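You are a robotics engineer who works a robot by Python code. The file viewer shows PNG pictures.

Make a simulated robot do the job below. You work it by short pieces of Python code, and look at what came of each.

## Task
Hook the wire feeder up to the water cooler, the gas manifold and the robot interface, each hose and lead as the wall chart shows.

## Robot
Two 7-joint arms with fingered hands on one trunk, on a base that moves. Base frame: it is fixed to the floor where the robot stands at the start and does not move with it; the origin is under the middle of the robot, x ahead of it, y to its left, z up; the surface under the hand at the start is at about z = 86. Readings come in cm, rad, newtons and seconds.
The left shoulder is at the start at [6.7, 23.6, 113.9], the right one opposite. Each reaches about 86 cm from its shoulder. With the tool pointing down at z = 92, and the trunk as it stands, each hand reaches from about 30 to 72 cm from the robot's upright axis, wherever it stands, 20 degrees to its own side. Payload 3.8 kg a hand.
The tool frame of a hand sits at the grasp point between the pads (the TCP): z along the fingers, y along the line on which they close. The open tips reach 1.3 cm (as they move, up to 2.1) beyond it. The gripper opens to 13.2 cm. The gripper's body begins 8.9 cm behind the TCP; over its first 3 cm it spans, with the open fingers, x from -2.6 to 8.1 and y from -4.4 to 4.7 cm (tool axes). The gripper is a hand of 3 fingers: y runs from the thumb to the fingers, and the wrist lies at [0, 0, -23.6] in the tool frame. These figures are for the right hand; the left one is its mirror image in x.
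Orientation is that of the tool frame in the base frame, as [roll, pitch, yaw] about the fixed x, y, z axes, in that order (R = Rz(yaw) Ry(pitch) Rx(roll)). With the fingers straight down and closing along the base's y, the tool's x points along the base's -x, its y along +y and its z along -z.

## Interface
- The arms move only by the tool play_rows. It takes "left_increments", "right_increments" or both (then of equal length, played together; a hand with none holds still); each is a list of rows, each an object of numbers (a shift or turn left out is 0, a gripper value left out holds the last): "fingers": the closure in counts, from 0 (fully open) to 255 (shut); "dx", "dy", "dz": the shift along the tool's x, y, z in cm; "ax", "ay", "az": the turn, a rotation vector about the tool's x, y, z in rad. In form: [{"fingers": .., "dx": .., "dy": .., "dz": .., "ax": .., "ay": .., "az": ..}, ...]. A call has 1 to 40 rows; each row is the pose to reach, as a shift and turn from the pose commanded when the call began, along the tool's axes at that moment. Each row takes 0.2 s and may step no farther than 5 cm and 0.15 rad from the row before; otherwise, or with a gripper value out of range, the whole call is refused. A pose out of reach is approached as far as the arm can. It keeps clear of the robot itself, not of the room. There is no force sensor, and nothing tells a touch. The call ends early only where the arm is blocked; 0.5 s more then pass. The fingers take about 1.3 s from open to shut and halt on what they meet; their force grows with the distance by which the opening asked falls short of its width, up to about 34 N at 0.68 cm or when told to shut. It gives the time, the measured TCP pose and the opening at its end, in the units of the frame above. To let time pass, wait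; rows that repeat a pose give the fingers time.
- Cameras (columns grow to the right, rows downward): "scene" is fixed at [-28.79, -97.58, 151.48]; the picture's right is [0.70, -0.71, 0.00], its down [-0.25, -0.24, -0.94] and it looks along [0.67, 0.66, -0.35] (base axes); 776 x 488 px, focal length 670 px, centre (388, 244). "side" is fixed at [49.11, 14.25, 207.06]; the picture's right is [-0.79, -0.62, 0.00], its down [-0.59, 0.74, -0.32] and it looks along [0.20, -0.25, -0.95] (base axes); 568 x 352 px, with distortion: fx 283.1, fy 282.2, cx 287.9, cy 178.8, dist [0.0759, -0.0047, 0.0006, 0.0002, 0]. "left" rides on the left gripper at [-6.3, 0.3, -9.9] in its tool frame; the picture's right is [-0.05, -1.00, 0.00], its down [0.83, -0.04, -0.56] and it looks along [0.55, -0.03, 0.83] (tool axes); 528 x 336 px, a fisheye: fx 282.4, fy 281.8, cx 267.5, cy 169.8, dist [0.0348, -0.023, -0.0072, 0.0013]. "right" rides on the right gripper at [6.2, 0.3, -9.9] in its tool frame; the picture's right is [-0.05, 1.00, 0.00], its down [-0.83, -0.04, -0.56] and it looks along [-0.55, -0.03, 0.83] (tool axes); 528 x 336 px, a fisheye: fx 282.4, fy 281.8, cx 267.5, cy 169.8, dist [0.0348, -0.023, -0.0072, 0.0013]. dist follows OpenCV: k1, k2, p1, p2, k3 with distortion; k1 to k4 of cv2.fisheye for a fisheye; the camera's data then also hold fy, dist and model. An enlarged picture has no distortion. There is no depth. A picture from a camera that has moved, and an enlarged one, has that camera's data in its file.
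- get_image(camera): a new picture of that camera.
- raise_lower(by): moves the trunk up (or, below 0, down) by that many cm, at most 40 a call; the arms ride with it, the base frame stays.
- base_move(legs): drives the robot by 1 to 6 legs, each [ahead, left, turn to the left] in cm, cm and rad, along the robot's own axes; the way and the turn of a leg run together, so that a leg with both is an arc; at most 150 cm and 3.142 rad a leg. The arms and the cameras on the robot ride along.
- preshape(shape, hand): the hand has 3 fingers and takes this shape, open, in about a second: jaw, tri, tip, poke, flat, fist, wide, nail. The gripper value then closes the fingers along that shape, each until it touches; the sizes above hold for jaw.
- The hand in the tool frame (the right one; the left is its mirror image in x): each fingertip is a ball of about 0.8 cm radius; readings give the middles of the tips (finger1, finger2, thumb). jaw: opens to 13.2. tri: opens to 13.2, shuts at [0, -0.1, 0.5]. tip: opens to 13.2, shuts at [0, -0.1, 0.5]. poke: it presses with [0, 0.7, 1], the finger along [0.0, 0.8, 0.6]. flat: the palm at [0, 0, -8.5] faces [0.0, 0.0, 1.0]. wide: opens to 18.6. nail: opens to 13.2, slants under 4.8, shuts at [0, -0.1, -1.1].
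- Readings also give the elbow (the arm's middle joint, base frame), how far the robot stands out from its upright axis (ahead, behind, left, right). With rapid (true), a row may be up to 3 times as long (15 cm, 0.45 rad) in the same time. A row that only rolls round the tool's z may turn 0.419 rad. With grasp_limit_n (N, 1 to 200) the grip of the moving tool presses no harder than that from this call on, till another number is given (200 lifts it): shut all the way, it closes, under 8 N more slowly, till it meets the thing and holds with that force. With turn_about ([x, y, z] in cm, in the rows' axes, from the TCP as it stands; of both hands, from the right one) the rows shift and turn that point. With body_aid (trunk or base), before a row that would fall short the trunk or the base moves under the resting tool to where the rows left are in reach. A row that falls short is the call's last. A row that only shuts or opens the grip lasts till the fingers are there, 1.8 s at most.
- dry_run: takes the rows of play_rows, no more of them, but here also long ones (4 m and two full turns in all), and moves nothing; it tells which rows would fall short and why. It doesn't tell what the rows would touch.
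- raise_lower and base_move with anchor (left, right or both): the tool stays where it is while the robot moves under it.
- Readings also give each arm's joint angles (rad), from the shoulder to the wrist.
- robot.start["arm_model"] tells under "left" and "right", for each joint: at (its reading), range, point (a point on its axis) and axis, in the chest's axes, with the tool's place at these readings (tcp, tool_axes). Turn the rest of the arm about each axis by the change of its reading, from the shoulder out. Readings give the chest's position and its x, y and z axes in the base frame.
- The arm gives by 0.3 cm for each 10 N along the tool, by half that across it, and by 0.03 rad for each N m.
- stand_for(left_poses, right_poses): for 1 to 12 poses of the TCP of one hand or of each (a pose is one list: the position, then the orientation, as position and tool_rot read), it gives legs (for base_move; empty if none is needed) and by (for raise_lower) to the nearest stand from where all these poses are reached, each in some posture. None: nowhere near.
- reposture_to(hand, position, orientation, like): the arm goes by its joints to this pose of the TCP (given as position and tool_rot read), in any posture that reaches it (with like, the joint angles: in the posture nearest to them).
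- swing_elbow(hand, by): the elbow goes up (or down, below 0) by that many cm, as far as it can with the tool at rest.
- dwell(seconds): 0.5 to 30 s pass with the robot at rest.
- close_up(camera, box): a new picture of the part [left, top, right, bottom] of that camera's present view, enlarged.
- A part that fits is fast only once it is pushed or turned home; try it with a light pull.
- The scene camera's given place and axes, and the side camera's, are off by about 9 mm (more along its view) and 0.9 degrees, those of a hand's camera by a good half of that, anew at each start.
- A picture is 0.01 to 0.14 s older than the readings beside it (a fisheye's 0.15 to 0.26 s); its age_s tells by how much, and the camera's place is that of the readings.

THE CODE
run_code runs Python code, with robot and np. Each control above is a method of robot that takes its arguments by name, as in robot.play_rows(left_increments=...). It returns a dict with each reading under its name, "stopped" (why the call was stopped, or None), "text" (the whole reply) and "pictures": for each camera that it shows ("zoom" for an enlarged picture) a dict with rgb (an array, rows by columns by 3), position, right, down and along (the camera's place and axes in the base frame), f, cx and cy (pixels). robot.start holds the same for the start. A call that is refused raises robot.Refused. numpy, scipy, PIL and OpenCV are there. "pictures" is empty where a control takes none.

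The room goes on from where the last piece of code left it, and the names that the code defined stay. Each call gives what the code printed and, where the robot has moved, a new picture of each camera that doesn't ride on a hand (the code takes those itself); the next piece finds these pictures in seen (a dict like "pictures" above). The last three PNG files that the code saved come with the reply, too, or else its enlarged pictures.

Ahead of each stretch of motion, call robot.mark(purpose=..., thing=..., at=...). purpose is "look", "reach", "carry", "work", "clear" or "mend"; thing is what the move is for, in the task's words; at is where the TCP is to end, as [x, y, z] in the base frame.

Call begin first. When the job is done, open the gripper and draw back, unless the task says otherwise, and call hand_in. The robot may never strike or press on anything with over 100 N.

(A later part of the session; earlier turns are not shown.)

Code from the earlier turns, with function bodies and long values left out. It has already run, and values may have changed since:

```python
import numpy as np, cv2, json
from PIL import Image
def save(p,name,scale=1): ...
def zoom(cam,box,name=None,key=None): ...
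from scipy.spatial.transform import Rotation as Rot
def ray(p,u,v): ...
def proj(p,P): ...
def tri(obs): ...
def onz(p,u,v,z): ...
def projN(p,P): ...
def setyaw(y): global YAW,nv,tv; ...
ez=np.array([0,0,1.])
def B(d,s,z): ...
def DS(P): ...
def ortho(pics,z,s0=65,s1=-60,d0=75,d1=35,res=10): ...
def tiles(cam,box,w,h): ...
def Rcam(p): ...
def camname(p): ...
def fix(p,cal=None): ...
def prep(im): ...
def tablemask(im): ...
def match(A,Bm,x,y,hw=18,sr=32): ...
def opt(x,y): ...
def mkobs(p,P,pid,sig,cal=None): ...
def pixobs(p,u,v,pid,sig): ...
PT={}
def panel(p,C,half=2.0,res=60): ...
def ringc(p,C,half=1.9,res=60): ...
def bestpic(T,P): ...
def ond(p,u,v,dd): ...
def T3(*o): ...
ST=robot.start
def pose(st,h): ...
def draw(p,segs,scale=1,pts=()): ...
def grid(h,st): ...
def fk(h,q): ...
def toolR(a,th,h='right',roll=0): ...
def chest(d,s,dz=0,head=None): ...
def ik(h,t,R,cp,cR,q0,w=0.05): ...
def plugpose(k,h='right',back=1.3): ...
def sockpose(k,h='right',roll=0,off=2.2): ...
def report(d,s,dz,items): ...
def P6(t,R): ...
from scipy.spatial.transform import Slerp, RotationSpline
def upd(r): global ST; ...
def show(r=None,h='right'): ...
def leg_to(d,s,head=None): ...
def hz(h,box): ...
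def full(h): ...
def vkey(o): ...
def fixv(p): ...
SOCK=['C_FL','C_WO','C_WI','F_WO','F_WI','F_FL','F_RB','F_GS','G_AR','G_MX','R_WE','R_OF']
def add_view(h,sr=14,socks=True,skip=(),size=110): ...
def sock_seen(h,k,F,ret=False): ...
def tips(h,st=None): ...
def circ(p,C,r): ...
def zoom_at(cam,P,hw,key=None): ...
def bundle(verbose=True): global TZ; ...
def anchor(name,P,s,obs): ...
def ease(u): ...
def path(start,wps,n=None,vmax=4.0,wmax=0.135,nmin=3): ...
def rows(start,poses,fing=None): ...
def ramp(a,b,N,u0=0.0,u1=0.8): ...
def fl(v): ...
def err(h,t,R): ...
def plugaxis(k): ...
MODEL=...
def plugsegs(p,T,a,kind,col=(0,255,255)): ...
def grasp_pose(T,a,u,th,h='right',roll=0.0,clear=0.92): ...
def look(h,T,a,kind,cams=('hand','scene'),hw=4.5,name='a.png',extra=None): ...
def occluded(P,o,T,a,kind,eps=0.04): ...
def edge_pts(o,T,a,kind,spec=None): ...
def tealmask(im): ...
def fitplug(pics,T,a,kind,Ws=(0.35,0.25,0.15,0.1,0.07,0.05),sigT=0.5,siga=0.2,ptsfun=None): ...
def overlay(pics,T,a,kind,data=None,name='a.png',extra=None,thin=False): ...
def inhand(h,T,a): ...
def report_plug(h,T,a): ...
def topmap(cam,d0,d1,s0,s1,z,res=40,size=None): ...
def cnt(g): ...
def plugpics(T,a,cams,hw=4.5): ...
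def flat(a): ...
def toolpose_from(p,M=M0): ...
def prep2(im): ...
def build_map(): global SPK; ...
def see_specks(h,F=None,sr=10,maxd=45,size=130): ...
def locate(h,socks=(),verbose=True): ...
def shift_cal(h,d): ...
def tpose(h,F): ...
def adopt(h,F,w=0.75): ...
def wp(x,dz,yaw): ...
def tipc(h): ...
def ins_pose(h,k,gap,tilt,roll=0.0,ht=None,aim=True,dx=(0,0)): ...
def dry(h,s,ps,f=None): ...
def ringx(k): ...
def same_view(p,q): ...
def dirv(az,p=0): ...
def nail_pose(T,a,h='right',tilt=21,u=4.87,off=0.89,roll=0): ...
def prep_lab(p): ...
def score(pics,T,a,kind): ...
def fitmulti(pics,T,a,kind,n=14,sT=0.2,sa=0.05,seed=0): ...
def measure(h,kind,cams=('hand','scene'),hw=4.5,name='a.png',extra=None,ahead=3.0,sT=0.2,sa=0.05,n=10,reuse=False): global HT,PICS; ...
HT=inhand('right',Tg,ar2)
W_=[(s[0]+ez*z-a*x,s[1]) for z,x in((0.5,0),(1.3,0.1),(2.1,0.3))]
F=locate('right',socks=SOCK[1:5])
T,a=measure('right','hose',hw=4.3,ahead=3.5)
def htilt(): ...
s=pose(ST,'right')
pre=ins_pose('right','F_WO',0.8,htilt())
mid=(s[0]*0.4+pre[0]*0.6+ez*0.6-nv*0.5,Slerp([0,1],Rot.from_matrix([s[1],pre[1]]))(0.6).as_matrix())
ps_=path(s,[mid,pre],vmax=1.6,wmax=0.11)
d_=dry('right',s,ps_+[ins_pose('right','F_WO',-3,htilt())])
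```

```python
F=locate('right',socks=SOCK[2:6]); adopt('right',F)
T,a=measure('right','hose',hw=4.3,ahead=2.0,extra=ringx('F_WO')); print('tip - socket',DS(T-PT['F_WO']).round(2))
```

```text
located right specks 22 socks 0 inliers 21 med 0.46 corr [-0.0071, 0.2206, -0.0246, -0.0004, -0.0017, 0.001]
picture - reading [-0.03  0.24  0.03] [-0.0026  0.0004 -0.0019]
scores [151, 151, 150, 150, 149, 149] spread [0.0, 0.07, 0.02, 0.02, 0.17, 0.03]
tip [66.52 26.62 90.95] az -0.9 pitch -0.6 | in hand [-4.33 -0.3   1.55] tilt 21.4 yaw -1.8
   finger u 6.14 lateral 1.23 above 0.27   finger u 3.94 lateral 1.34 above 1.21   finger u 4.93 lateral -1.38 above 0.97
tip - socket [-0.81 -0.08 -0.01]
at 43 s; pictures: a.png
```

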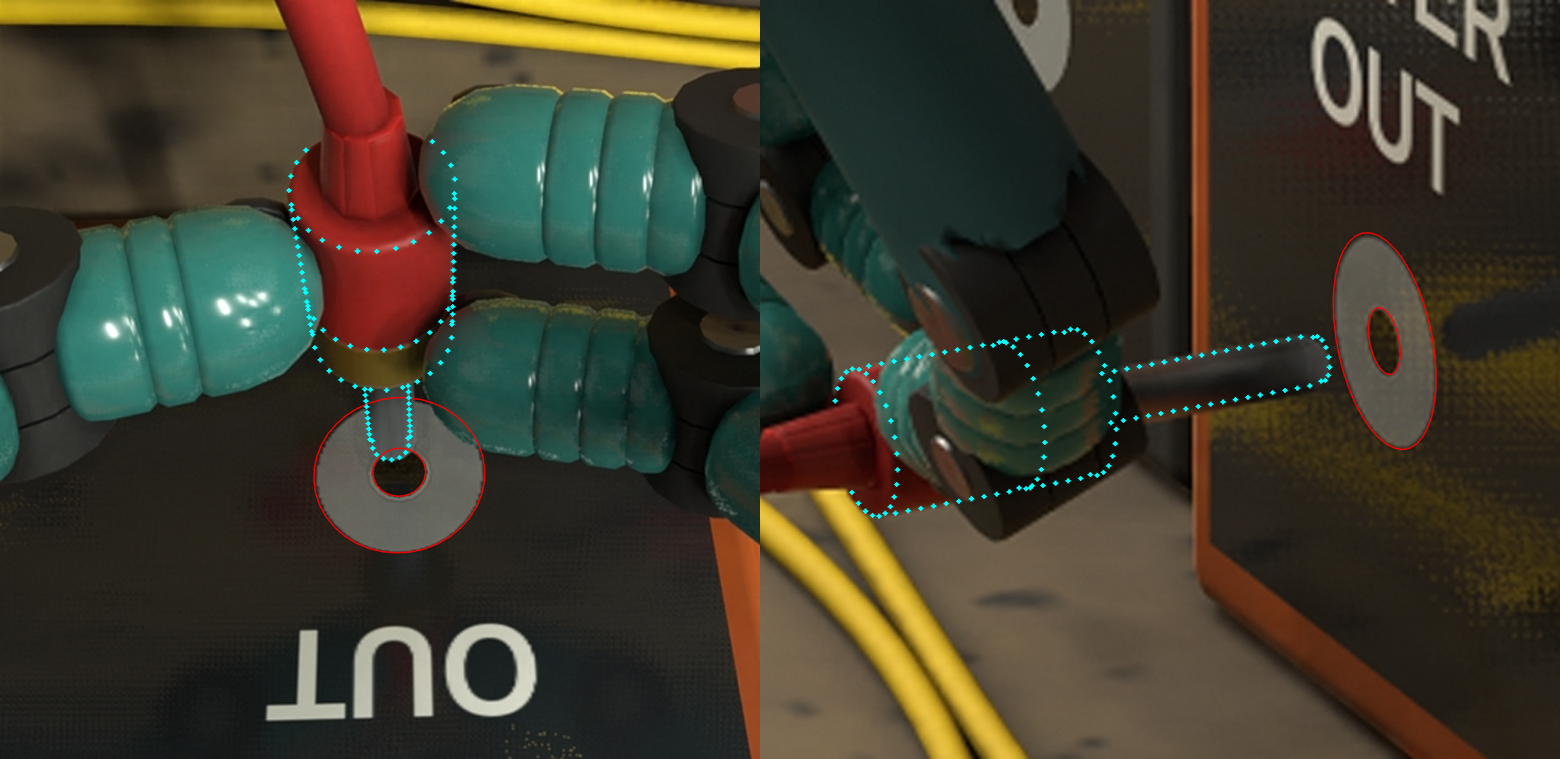

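```python
s=pose(ST,'right'); e=DS(T-PT['F_WO'])
W_=[(s[0]+B(x,-e[1]*c,-e[2]*c),s[1]) for x,c in((0.3,0.8),(0.65,1),(1.1,1),(1.7,1),(2.3,1))]
robot.mark(purpose='work',thing='red hose into wire feeder WATER OUT',at=fl(s[0]+nv*3.7))
r=upd(robot.play_rows(right_increments=rows(s,W_))); show(); print(err('right',*W_[-1])); CMD=W_[-1]
```

```text
t=44.7 right stopped: None DS [63.9  26.84 90.7 ] gap 0.77 q [ 2.58  0.43 -2.4   1.65 -1.12  0.58  2.91] elbow [ 41.  10. 133.] tips [[1.24, 1.13, -0.95], [-1.12, 1.16, -1.09], [-0.07, -1.52, -1.21]]
([-0.32, -0.09, -0.18], [-0.0028, 0.002, -0.0011])
at 45 s; pictures: scene, side
```

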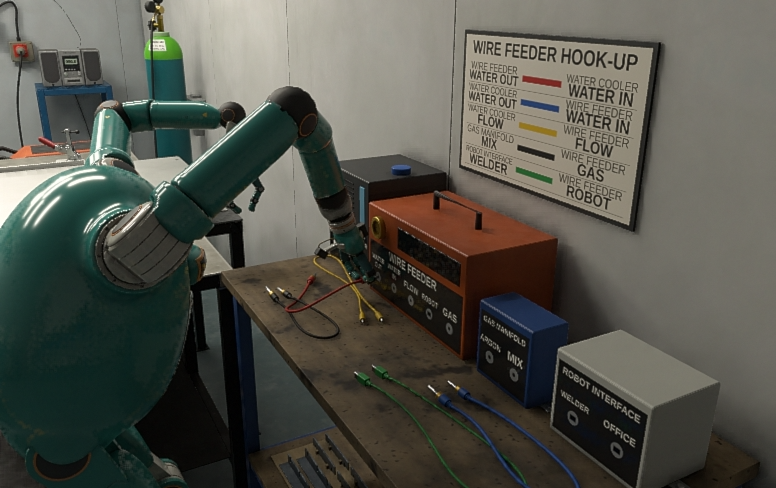

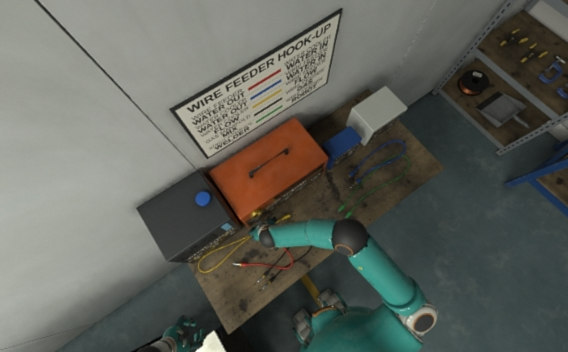

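```python
F=locate('right',socks=SOCK[2:6]); adopt('right',F)
T,a=measure('right','hose',hw=4.3,ahead=3.0,extra=ringx('F_WO')); print('tip - socket',DS(T-PT['F_WO']).round(2))
```

```text
located right specks 18 socks 1 inliers 19 med 0.75 corr [-0.0844, -0.0004, -0.0165, 0.0006, -0.0007, 0.0011]
picture - reading [-0.03  0.07 -0.02] [-0.0013 -0.0001  0.001 ]
scores [148, 147, 146, 146, 145, 138] spread [0.0, 0.02, 0.02, 0.02, 0.04, 0.26]
tip [68.38 26.65 90.91] az -0.3 pitch 1.0 | in hand [-4.3  -0.31  1.38] tilt 19.6 yaw -1.2
   finger u 6.02 lateral 1.31 above 0.31   finger u 3.85 lateral 1.39 above 1.18   finger u 4.82 lateral -1.31 above 0.97
tip - socket [ 1.05 -0.05 -0.06]
at 45 s; pictures: a.png
```

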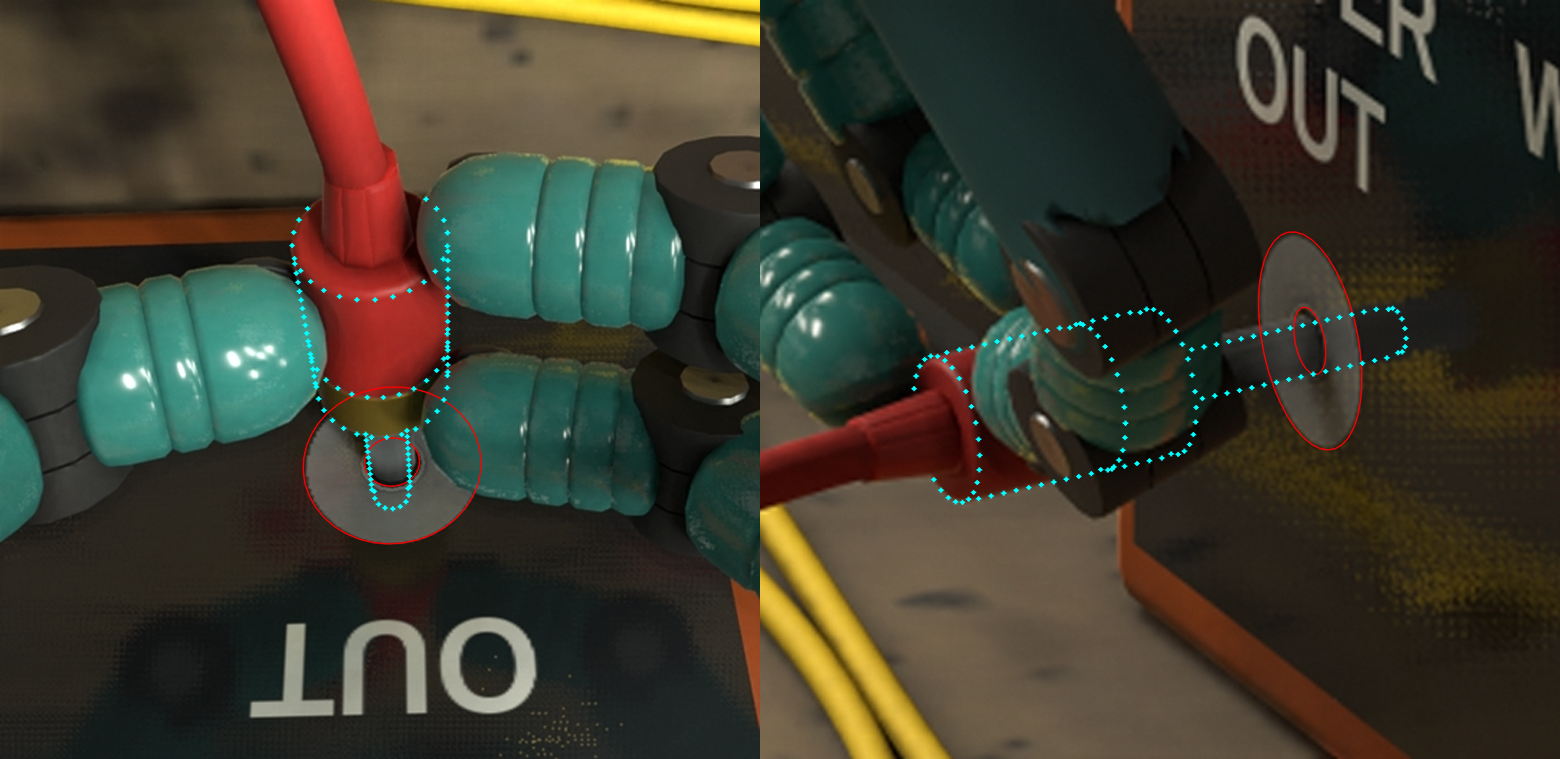

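```python
s=pose(ST,'right'); e=DS(T-PT['F_WO'])
W_=[(s[0]+B(x,0.03,0.06),s[1]) for x in(0.4,0.9,1.4,1.8,2.0)]
robot.mark(purpose='work',thing='red hose into wire feeder WATER OUT',at=fl(W_[-1][0]))
r=upd(robot.play_rows(right_increments=rows(s,W_))); show(); print(err('right',*W_[-1])); CMD=W_[-1]
```

```text
t=45.9 right stopped: None DS [65.81 26.89 90.88] gap 0.74 q [ 2.53  0.44 -2.37  1.56 -1.09  0.62  2.83] elbow [ 42.  10. 132.] tips [[1.17, 1.22, -1.0], [-1.18, 0.84, -1.21], [-0.07, -1.52, -1.21]]
([-0.07, -0.03, 0.13], [0.0009, 0.002, -0.0016])
at 46 s; pictures: scene, side
```

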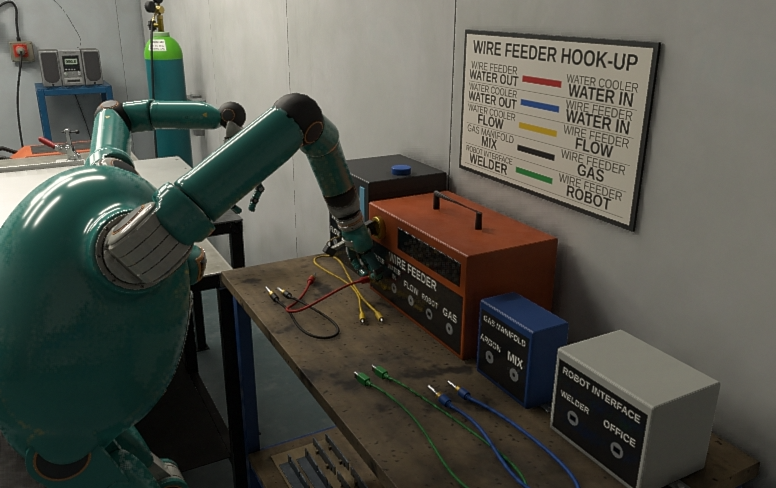

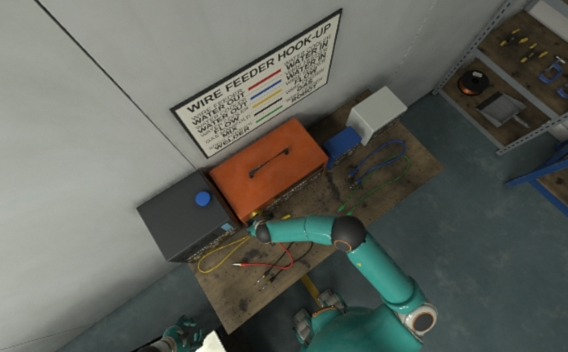

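```python
F=locate('right',socks=SOCK[2:6]); adopt('right',F)
T,a=measure('right','hose',hw=4.0,ahead=3.8,extra=ringx('F_WO')); print('tip - socket',DS(T-PT['F_WO']).round(2))
save(zoom_at('left',PT['F_WO']-nv*2,5),'b.png',1.5)
```

```text
located right specks 16 socks 1 inliers 16 med 0.87 corr [-0.0949, 0.1272, 0.021, -0.0001, -0.0003, -0.0001]
picture - reading [0.1  0.02 0.03] [-0.0021 -0.0017  0.0002]
scores [112, 110, 98, 98, 98, 97] spread [0.0, 0.82, 0.63, 1.24, 0.75, 1.09]
tip [70.06 26.73 90.08] az 0.7 pitch -7.6 | in hand [-3.62 -0.23  2.23] tilt 28.1 yaw -0.0
   finger u 5.75 lateral 1.45 above 0.52   finger u 3.78 lateral 1.07 above 1.66   finger u 4.75 lateral -1.29 above 1.20
tip - socket [ 2.72  0.03 -0.89]
at 46 s; pictures: a.png, b.png
```

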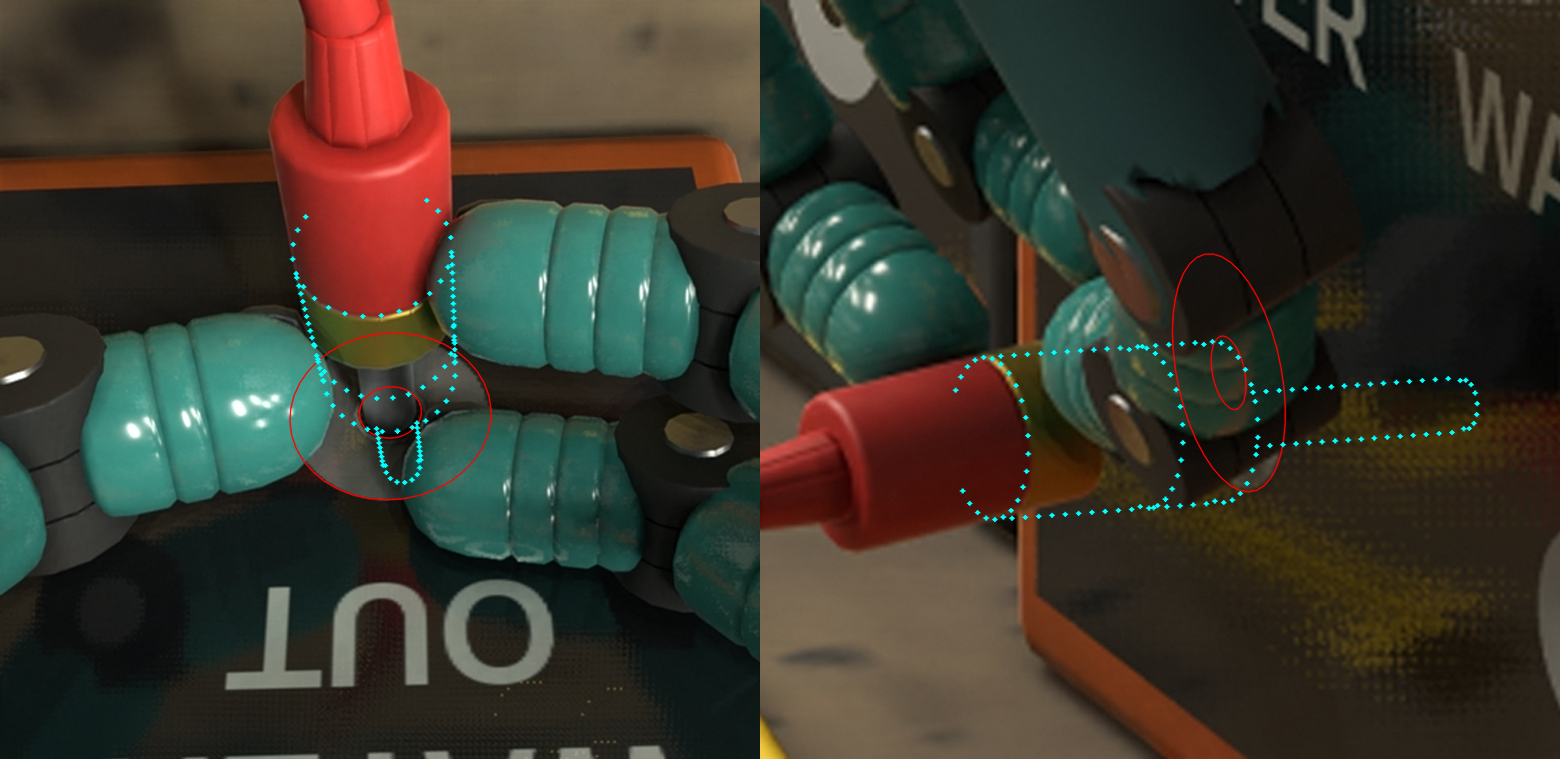

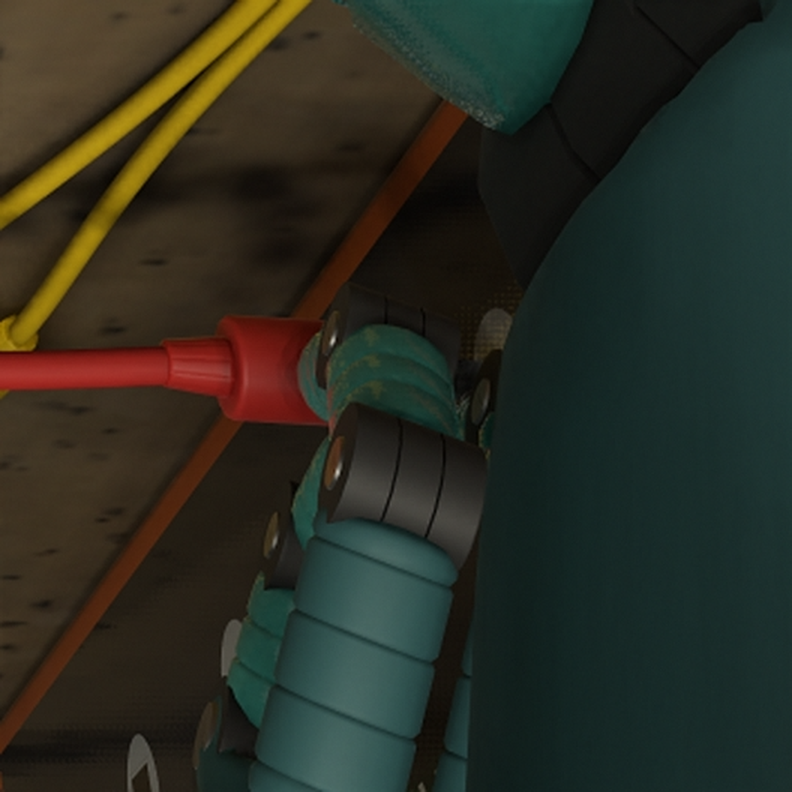

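```python
HT=inhand('right',PT['F_WO']+nv*1.05+ez*0.05,dirv(0,7))
T,a=measure('right','hose',hw=4.5,ahead=4.0,extra=ringx('F_WO')); print('tip - socket',DS(T-PT['F_WO']).round(2))
```

```text
scores [200, 198, 193, 192, 190, 178] spread [0.0, 0.06, 0.17, 0.16, 0.23, 0.41]
tip [68.4  26.66 90.86] az -0.1 pitch 0.3 | in hand [-2.34 -0.28  0.92] tilt 20.2 yaw -0.8
   finger u 3.98 lateral 1.44 above 0.55   finger u 1.84 lateral 1.09 above 1.50   finger u 2.85 lateral -1.28 above 1.15
tip - socket [ 1.07 -0.04 -0.11]
at 46 s; pictures: a.png
```

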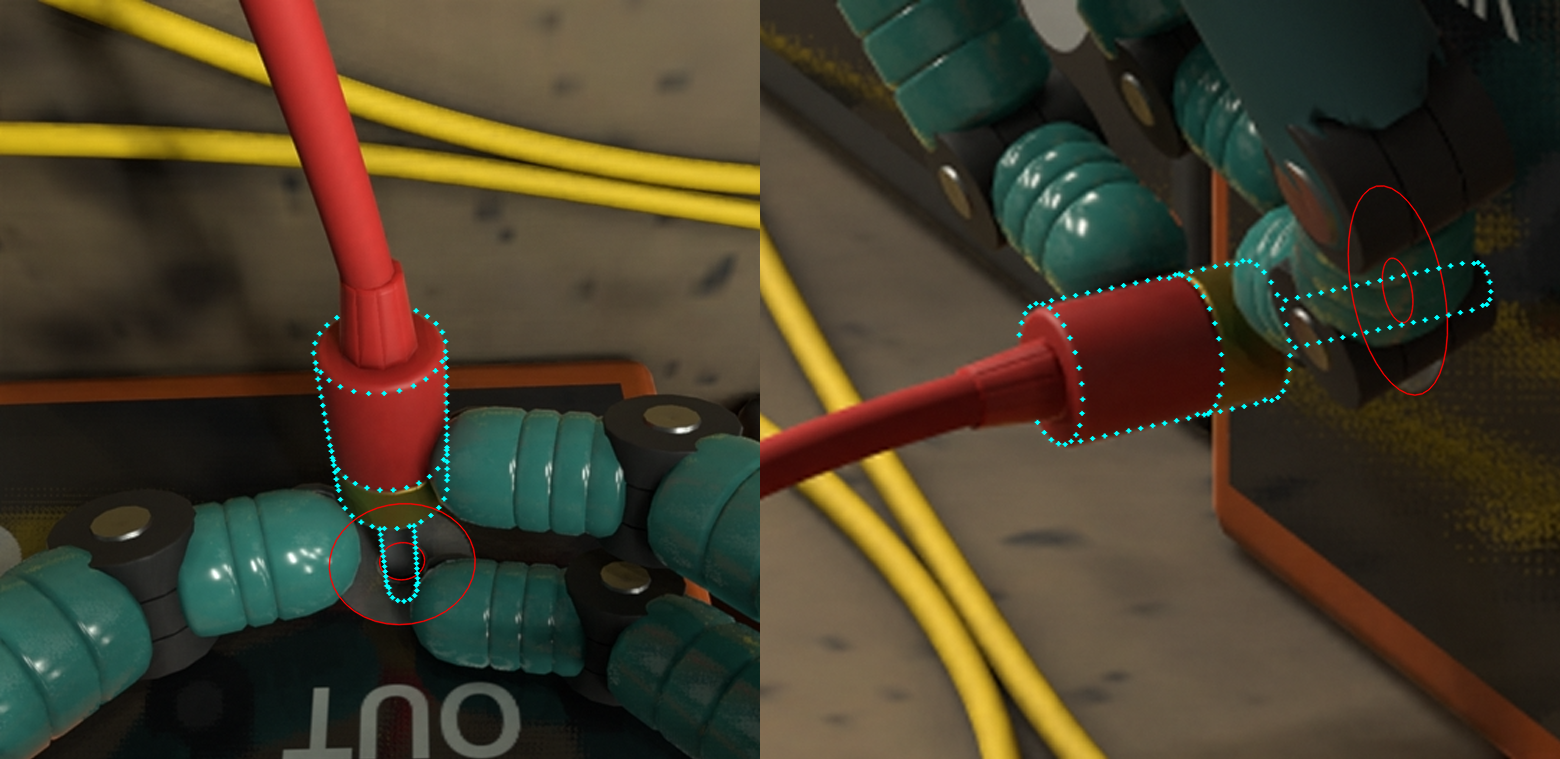

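```python
def push_pose(h,P,th=20,sep=2.45,roll=0):
    "thumb and front finger side by side, their middle at P"
    sx=1 if h=='right' else -1; psi=np.arcsin(1.2/sep)
    R=Rot.from_rotvec(nv*np.radians(roll)).as_matrix()@Rot.from_rotvec(-tv*np.radians(th)).as_matrix()@Rot.from_rotvec(ez*psi).as_matrix()@toolR(nv,0,h)
    return P-R@np.array([-0.6*sx,-0.03,-1.13]),R
P=T-a*(5.46+0.69+0.45)+ez*0.03
tp,Rp=push_pose('right',P); print([DS(tp+Rp@np.array(v)-PT['F_WO']).round(2) for v in([1.2,1.03,-1.1],[-1.2,1.03,-1.1],[0,-1.1,-1.15])],DS(Rp[:,2]))
s=pose(ST,'right')
w1=(s[0]-nv*2.6-ez*0.3,s[1]); w2=(tp+ez*0.4,Slerp([0,1],Rot.from_matrix([s[1],Rp]))(0.6).as_matrix())
ps_=[s,s]+path(s,[w1,w2,(tp,Rp)],n=8); ps_+=[ps_[-1]]
f=[cnt(2.4)]*7+[cnt(1.6),cnt(0.9),cnt(0.5),cnt(0.5)]
d_=dry('right',s,ps_)
robot.mark(purpose='work',thing='red hose into wire feeder WATER OUT',at=fl(tp))
r=upd(robot.play_rows(right_increments=rows(s,ps_,f),grasp_limit_n=25)); show(); print(err('right',tp,Rp)); HT=inhand('right',T,a)
```

```text
[array([-7.48,  0.01, -0.86]), array([-5.52,  1.19, -0.14]), array([-5.54, -1.26, -0.1 ])] [ 3.42020143e-01  8.56240304e-18 -9.39692621e-01]
every row is in reach
t=49.4 right stopped: None DS [62.07 26.42 89.49] gap 0.66 q [ 2.53  0.48 -2.33  1.72 -1.31  0.63  2.58] elbow [ 42.   9. 133.] tips [[1.17, 0.9, -1.24], [-1.17, 0.92, -1.2], [0.07, -1.16, -1.37]]
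([0.39, 0.02, -0.11], [0.0015, -0.0028, -0.0072])
at 49 s; pictures: scene, side
```

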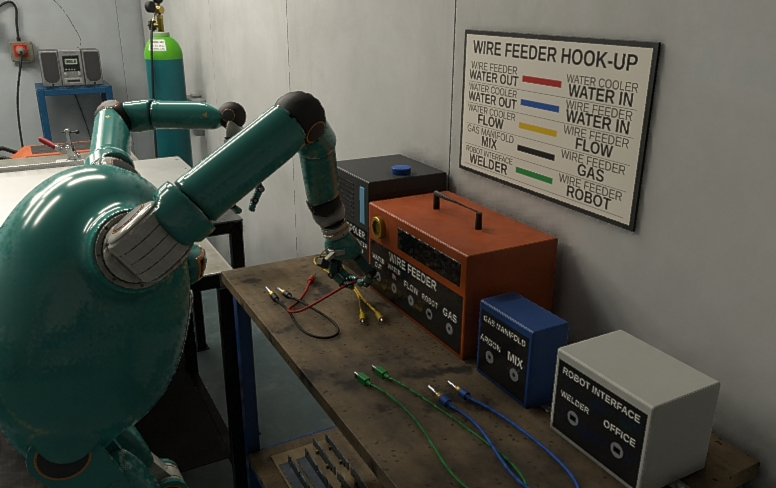

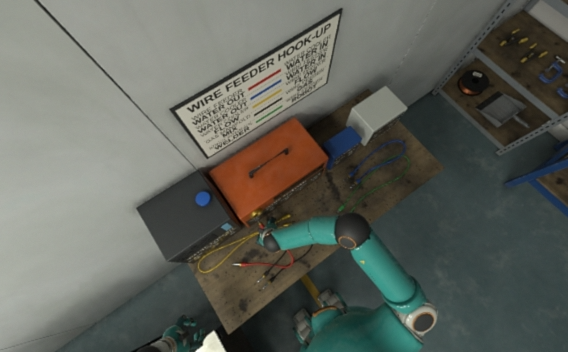

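```python
F=locate('right',socks=SOCK[2:6]); adopt('right',F)
T,a=measure('right','hose',hw=4.5,ahead=5.0,extra=lambda pf:ringx('F_WO')(pf)+tipc('right')(pf)); print('tip - socket',DS(T-PT['F_WO']).round(2),[DS(v-PT['F_WO']).round(2) for v in tips('right')])
```

```text
located right specks 16 socks 0 inliers 15 med 0.97 corr [-0.0338, 0.0736, -0.017, -0.002, 0.0015, 0.0001]
picture - reading [-0.1   0.01 -0.  ] [-0.0005 -0.0004  0.0018]
scores [162, 159, 159, 159, 158, 158] spread [0.0, 0.02, 0.03, 0.03, 0.05, 0.04]
tip [68.38 26.79 90.85] az 2.1 pitch -0.9 | in hand [-5.83 -2.81  0.92] tilt 23.3 yaw -24.7
   finger u 8.17 lateral 0.30 above -0.77   finger u 6.21 lateral 1.13 above -0.11   finger u 6.44 lateral -1.04 above -0.02
tip - socket [ 1.04  0.09 -0.12] [array([-7.14, -0.05, -0.82]), array([-5.21,  1.1 , -0.15]), array([-5.35, -1.32, -0.02])]
at 49 s; pictures: a.png
```

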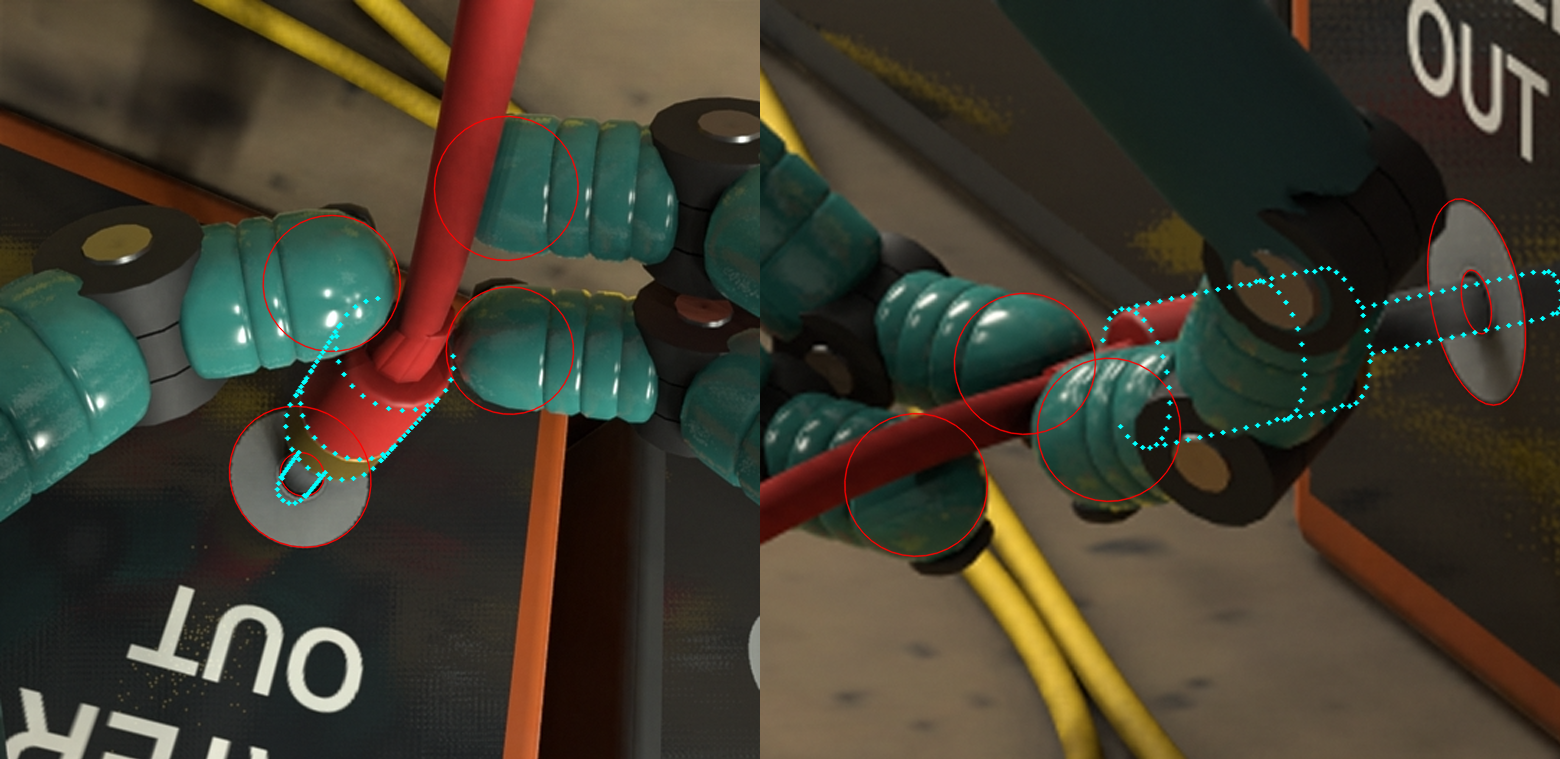

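```python
s=pose(ST,'right')
W_=[(s[0]+B(x,0.08*c,0.03*c),s[1]) for x,c in((0.25,1),(0.55,1),(0.85,1))]
robot.mark(purpose='work',thing='red hose into wire feeder WATER OUT',at=fl(s[0]+nv*2))
r=upd(robot.play_rows(right_increments=rows(s,W_))); show(); print(err('right',*W_[-1])); CMD=W_[-1]
```

```text
t=50.4 right stopped: None DS [62.63 26.47 89.59] gap 0.38 q [ 2.52  0.48 -2.32  1.7  -1.29  0.64  2.55] elbow [ 42.   8. 132.] tips [[1.28, 0.94, -1.07], [-1.26, 0.9, -1.08], [-0.02, -1.13, -1.32]]
([-0.21, -0.04, 0.07], [-0.003, -0.0006, 0.0011])
at 50 s; pictures: scene, side
```

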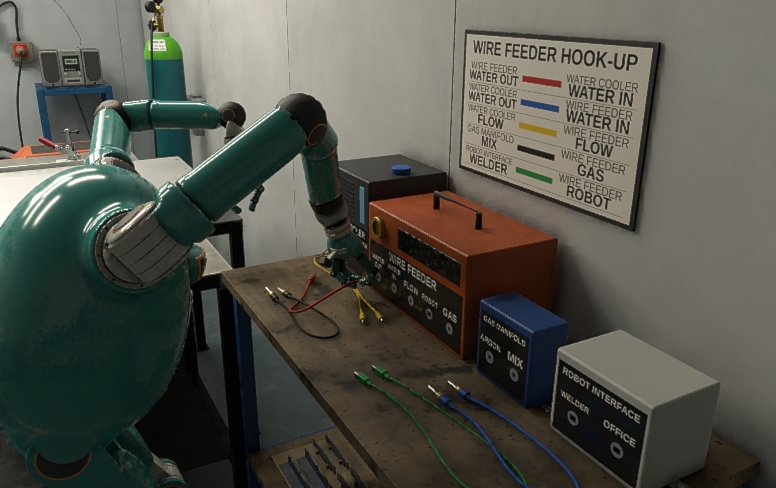

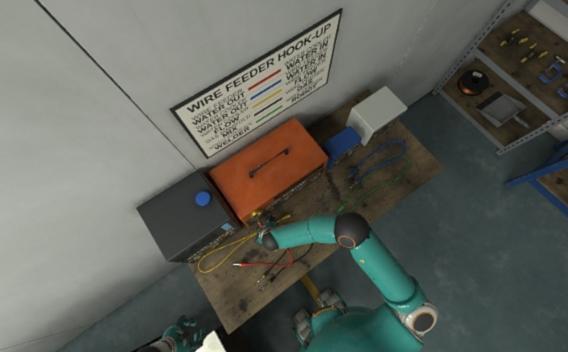

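```python
F=locate('right',socks=SOCK[2:6]); adopt('right',F); print('moved',DS(pose(ST,'right')[0]-s[0]).round(2))
HT=(HT[0]+np.array([0.1,0,0]),HT[1])
T,a=measure('right','hose',hw=4.5,ahead=5.0,extra=ringx('F_WO')); print('tip - socket',DS(T-PT['F_WO']).round(2),[DS(v-PT['F_WO']).round(2) for v in tips('right')])
```

```text
located right specks 15 socks 1 inliers 15 med 0.86 corr [-0.1196, 0.0913, 0.0364, 0.0004, 0.0022, -0.0007]
picture - reading [-0.02  0.05 -0.01] [ 0.0005 -0.      0.0006]
moved [0.62 0.08 0.1 ]
scores [135, 134, 134, 133, 133, 133] spread [0.0, 0.05, 0.05, 0.05, 0.05, 0.04]
tip [68.87 26.72 90.9 ] az -0.2 pitch -0.3 | in hand [-5.64 -2.88  0.93] tilt 23.2 yaw -27.1
   finger u 8.10 lateral 0.13 above -0.84   finger u 6.01 lateral 1.04 above -0.10   finger u 6.18 lateral -1.07 above 0.08
tip - socket [ 1.54  0.02 -0.06] [array([-6.57,  0.01, -0.92]), array([-4.47,  1.21, -0.14]), array([-4.65, -1.17,  0.06])]
at 50 s; pictures: a.png
```

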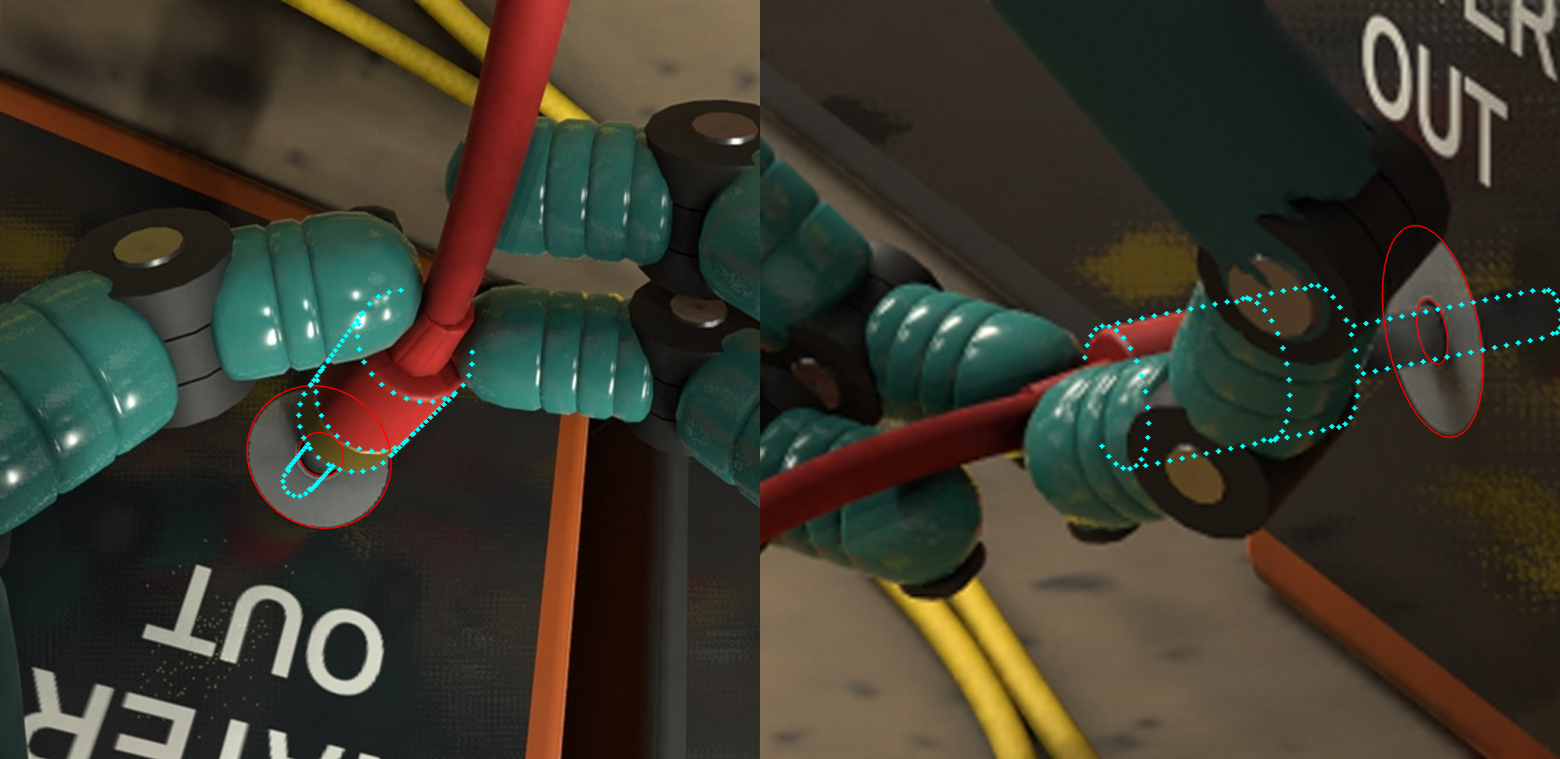

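```python
s=pose(ST,'right')
W_=[(s[0]+B(x,0,0),s[1]) for x in(0.4,0.85,1.3,1.6,1.75)]
robot.mark(purpose='work',thing='red hose into wire feeder WATER OUT',at=fl(W_[-1][0]))
r=upd(robot.play_rows(right_increments=rows(s,W_))); show(); print(err('right',*W_[-1])); CMD=W_[-1]
```

```text
t=51.9 right stopped: None DS [64.01 26.51 89.53] gap 0.34 q [ 2.48  0.49 -2.3   1.63 -1.27  0.67  2.48] elbow [ 43.   8. 131.] tips [[1.29, 1.04, -0.93], [-1.15, 0.94, -1.14], [0.04, -1.06, -1.31]]
([-0.35, -0.0, -0.06], [0.0, 0.0, 0.0])
at 52 s; pictures: scene, side
```

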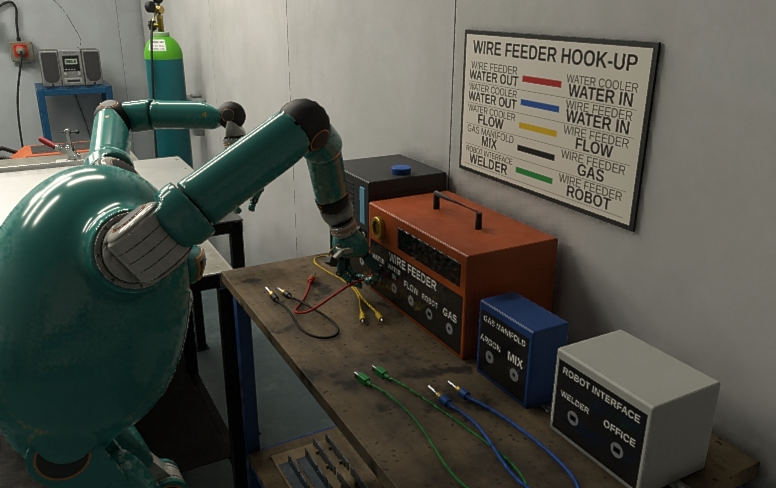

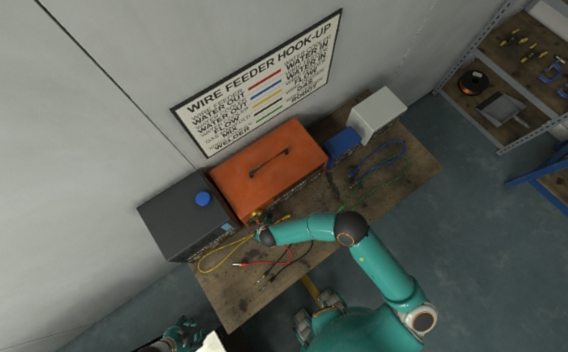

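```python
F=locate('right',socks=SOCK[2:6]); adopt('right',F); print('moved',DS(pose(ST,'right')[0]-s[0]).round(2))
T,a=measure('right','hose',hw=4.0,ahead=4.5,extra=ringx('F_WO')); print('tip - socket',DS(T-PT['F_WO']).round(2),[DS(v-PT['F_WO']).round(2) for v in tips('right')])
save(np.hstack([zoom_at('right',PT['F_WO']-nv*1,2.5)['rgb'],zoom_at('left',PT['F_WO']-nv*1.5,4)['rgb']]),'b.png',1.4)
```

```text
located right specks 19 socks 1 inliers 18 med 0.71 corr [-0.0707, 0.035, -0.0273, 0.0003, 0.0006, -0.0003]
picture - reading [-0.01  0.01 -0.03] [ 0.0004 -0.0002  0.0002]
moved [ 1.4   0.   -0.08]
scores [119, 119, 118, 117, 116, 116] spread [0.0, 0.81, 0.13, 0.14, 0.52, 0.74]
tip [70.02 26.67 91.03] az -1.3 pitch 1.5 | in hand [-5.48 -2.86  0.65] tilt 21.4 yaw -28.6
   finger u 7.90 lateral 0.11 above -0.95   finger u 5.93 lateral 0.96 above -0.11   finger u 6.00 lateral -1.07 above 0.04
tip - socket [ 2.69 -0.03  0.07] [array([-5.18,  0.1 , -1.15]), array([-3.2 ,  1.19, -0.2 ]), array([-3.33, -1.13, -0.06])]
at 52 s; pictures: a.png, b.png
```

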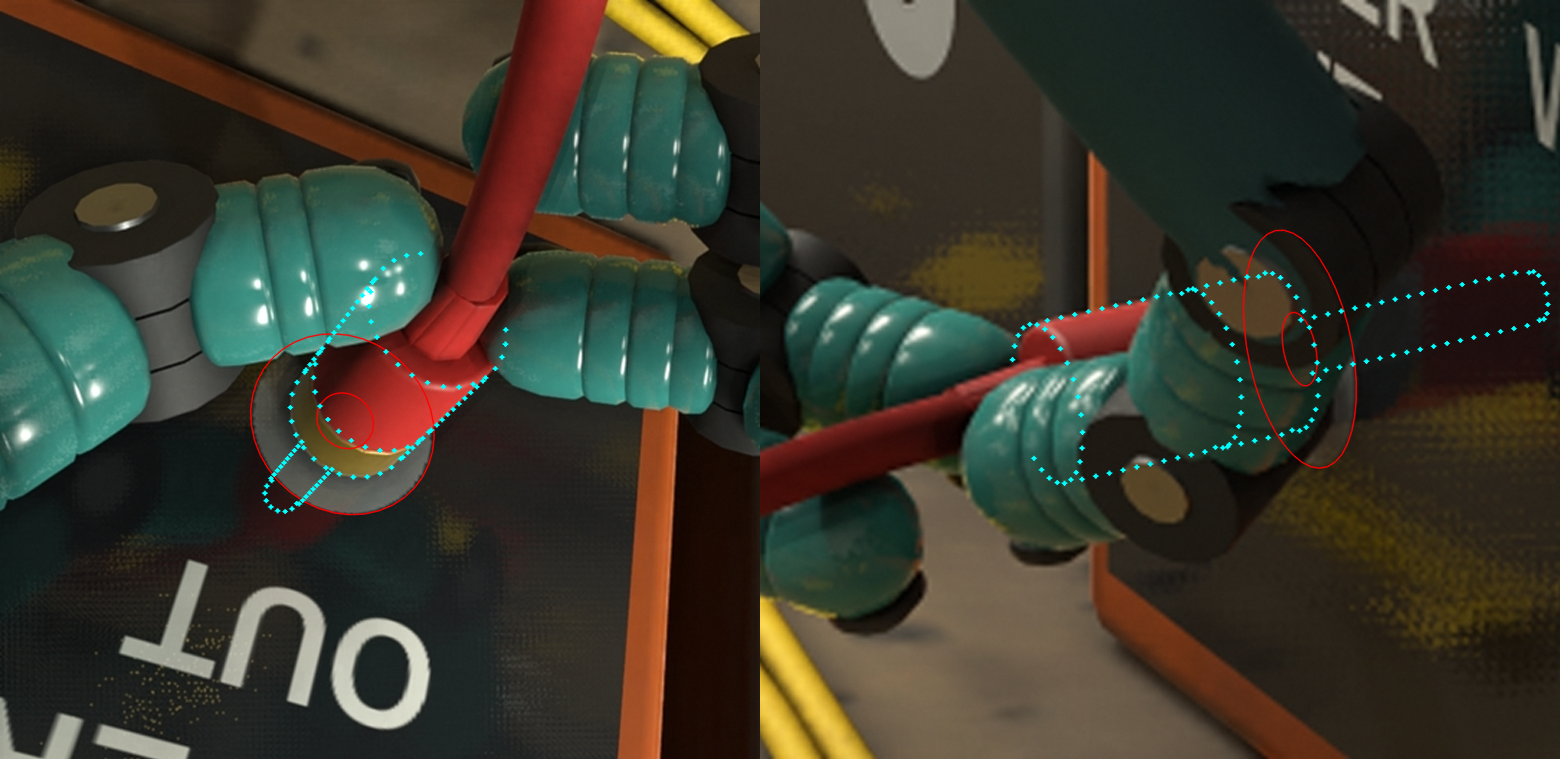

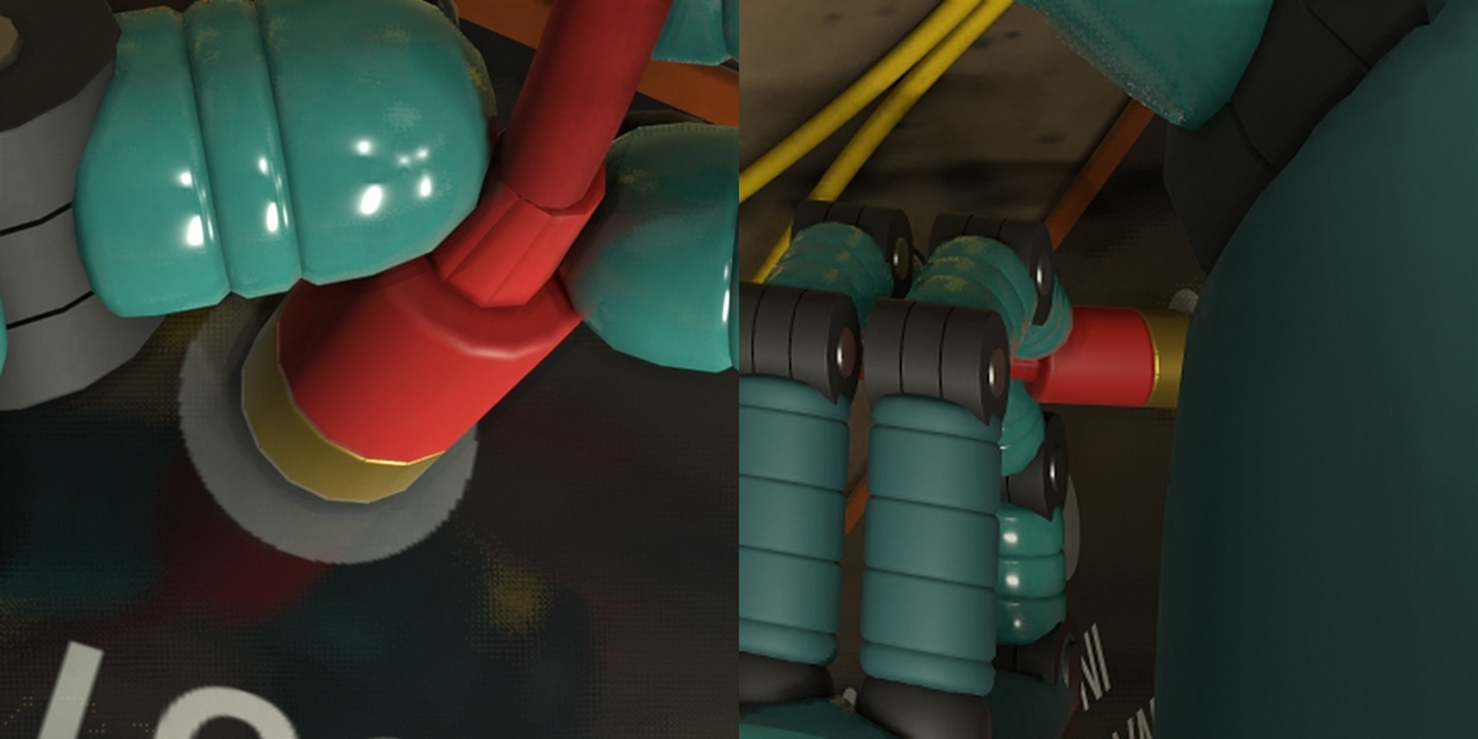

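```python
def depth_of(k,kind,cams,lo=0,hi=3.2,hw=3.5,name='a.png'):
    L=MODEL[kind][0][2]; pics=[zoom_at(c,PT[k]-nv*1.5,hw*(1.5 if c in('scene','side') else 1)) for c in cams]; xs=np.arange(lo,hi,0.02); best=[]
    for p in pics:
        sc=[max(score([p],PT[k]+nv*x+ez*dz+tv*dy,nv,kind) for dz,dy in((0,0),(-.04,0),(.04,0),(0,.04),(0,-.04))) for x in xs]; best.append(sc); print(camname(p),'depth %.2f'%xs[np.argmax(sc)],'score',round(max(sc)))
    x=xs[np.argmax(np.sum(best,0))]; print('depth %.2f of %.2f'%(x,L)); overlay(pics,PT[k]+nv*x,nv,kind,name=name,extra=ringx(k))
    im=Image.open(name)
    if im.width>1700: im.resize((1700,im.height*1700//im.width),Image.LANCZOS).save(name)
    return x
FLx=locate('left',socks=SOCK[:6])
x=depth_of('F_WO','hose',('right','left','scene'),2.3,3.1)
```

```text
located left specks 45 socks 1 inliers 46 med 0.54 corr [-0.0193, 0.0365, 0.0133, 0.0012, -0.001, 0.0034]
right depth 2.68 score 80
left depth 2.66 score 61
scene depth 3.08 score 44
depth 2.70 of 2.87
at 52 s; pictures: a.png
```

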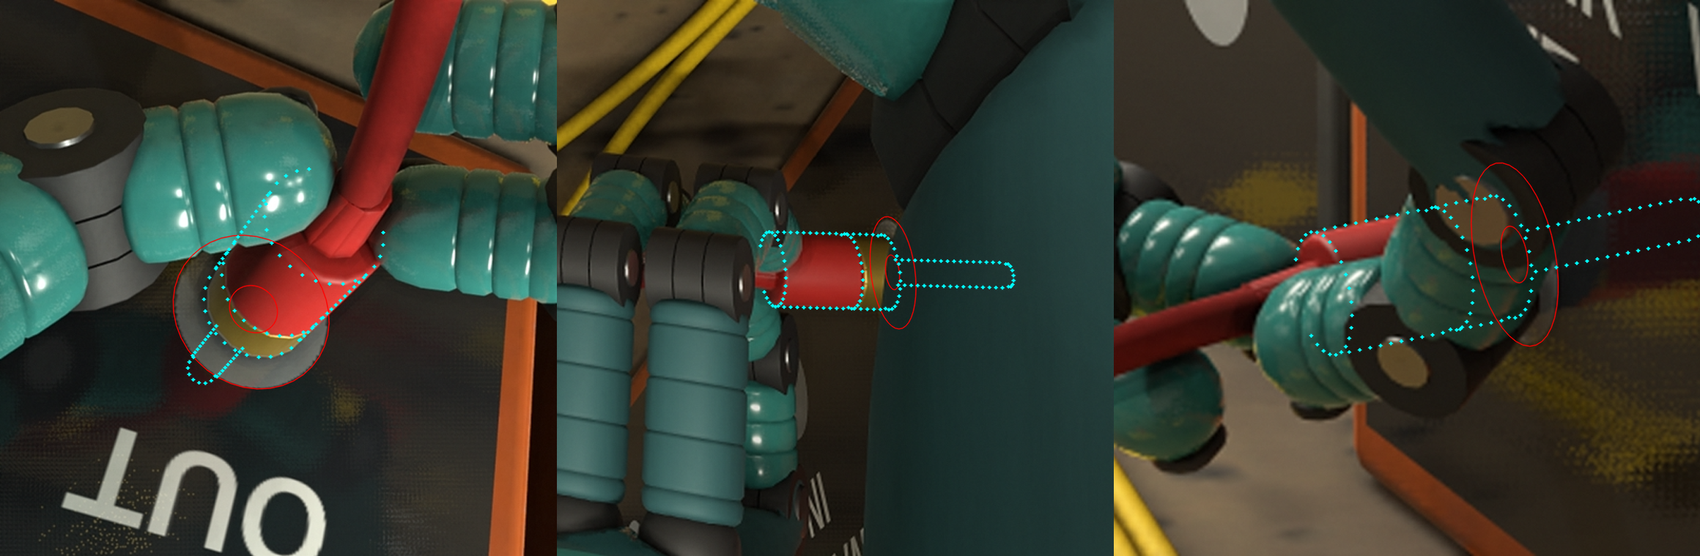

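```python
s=pose(ST,'right')
W_=[(s[0]+B(x,0,0.02),s[1]) for x in(0.18,0.35)]
robot.mark(purpose='work',thing='red hose into wire feeder WATER OUT',at=fl(W_[-1][0]))
r=upd(robot.play_rows(right_increments=rows(s,W_))); show(); print(err('right',*W_[-1]))
```

```text
t=52.4 right stopped: None DS [64.23 26.45 89.44] gap 0.37 q [ 2.48  0.49 -2.3   1.62 -1.26  0.67  2.48] elbow [ 43.   8. 131.] tips [[1.29, 1.04, -0.93], [-1.15, 0.94, -1.14], [0.04, -1.06, -1.31]]
([-0.13, -0.06, -0.09], [-0.0015, 0.0026, -0.001])
at 52 s; pictures: scene, side
```

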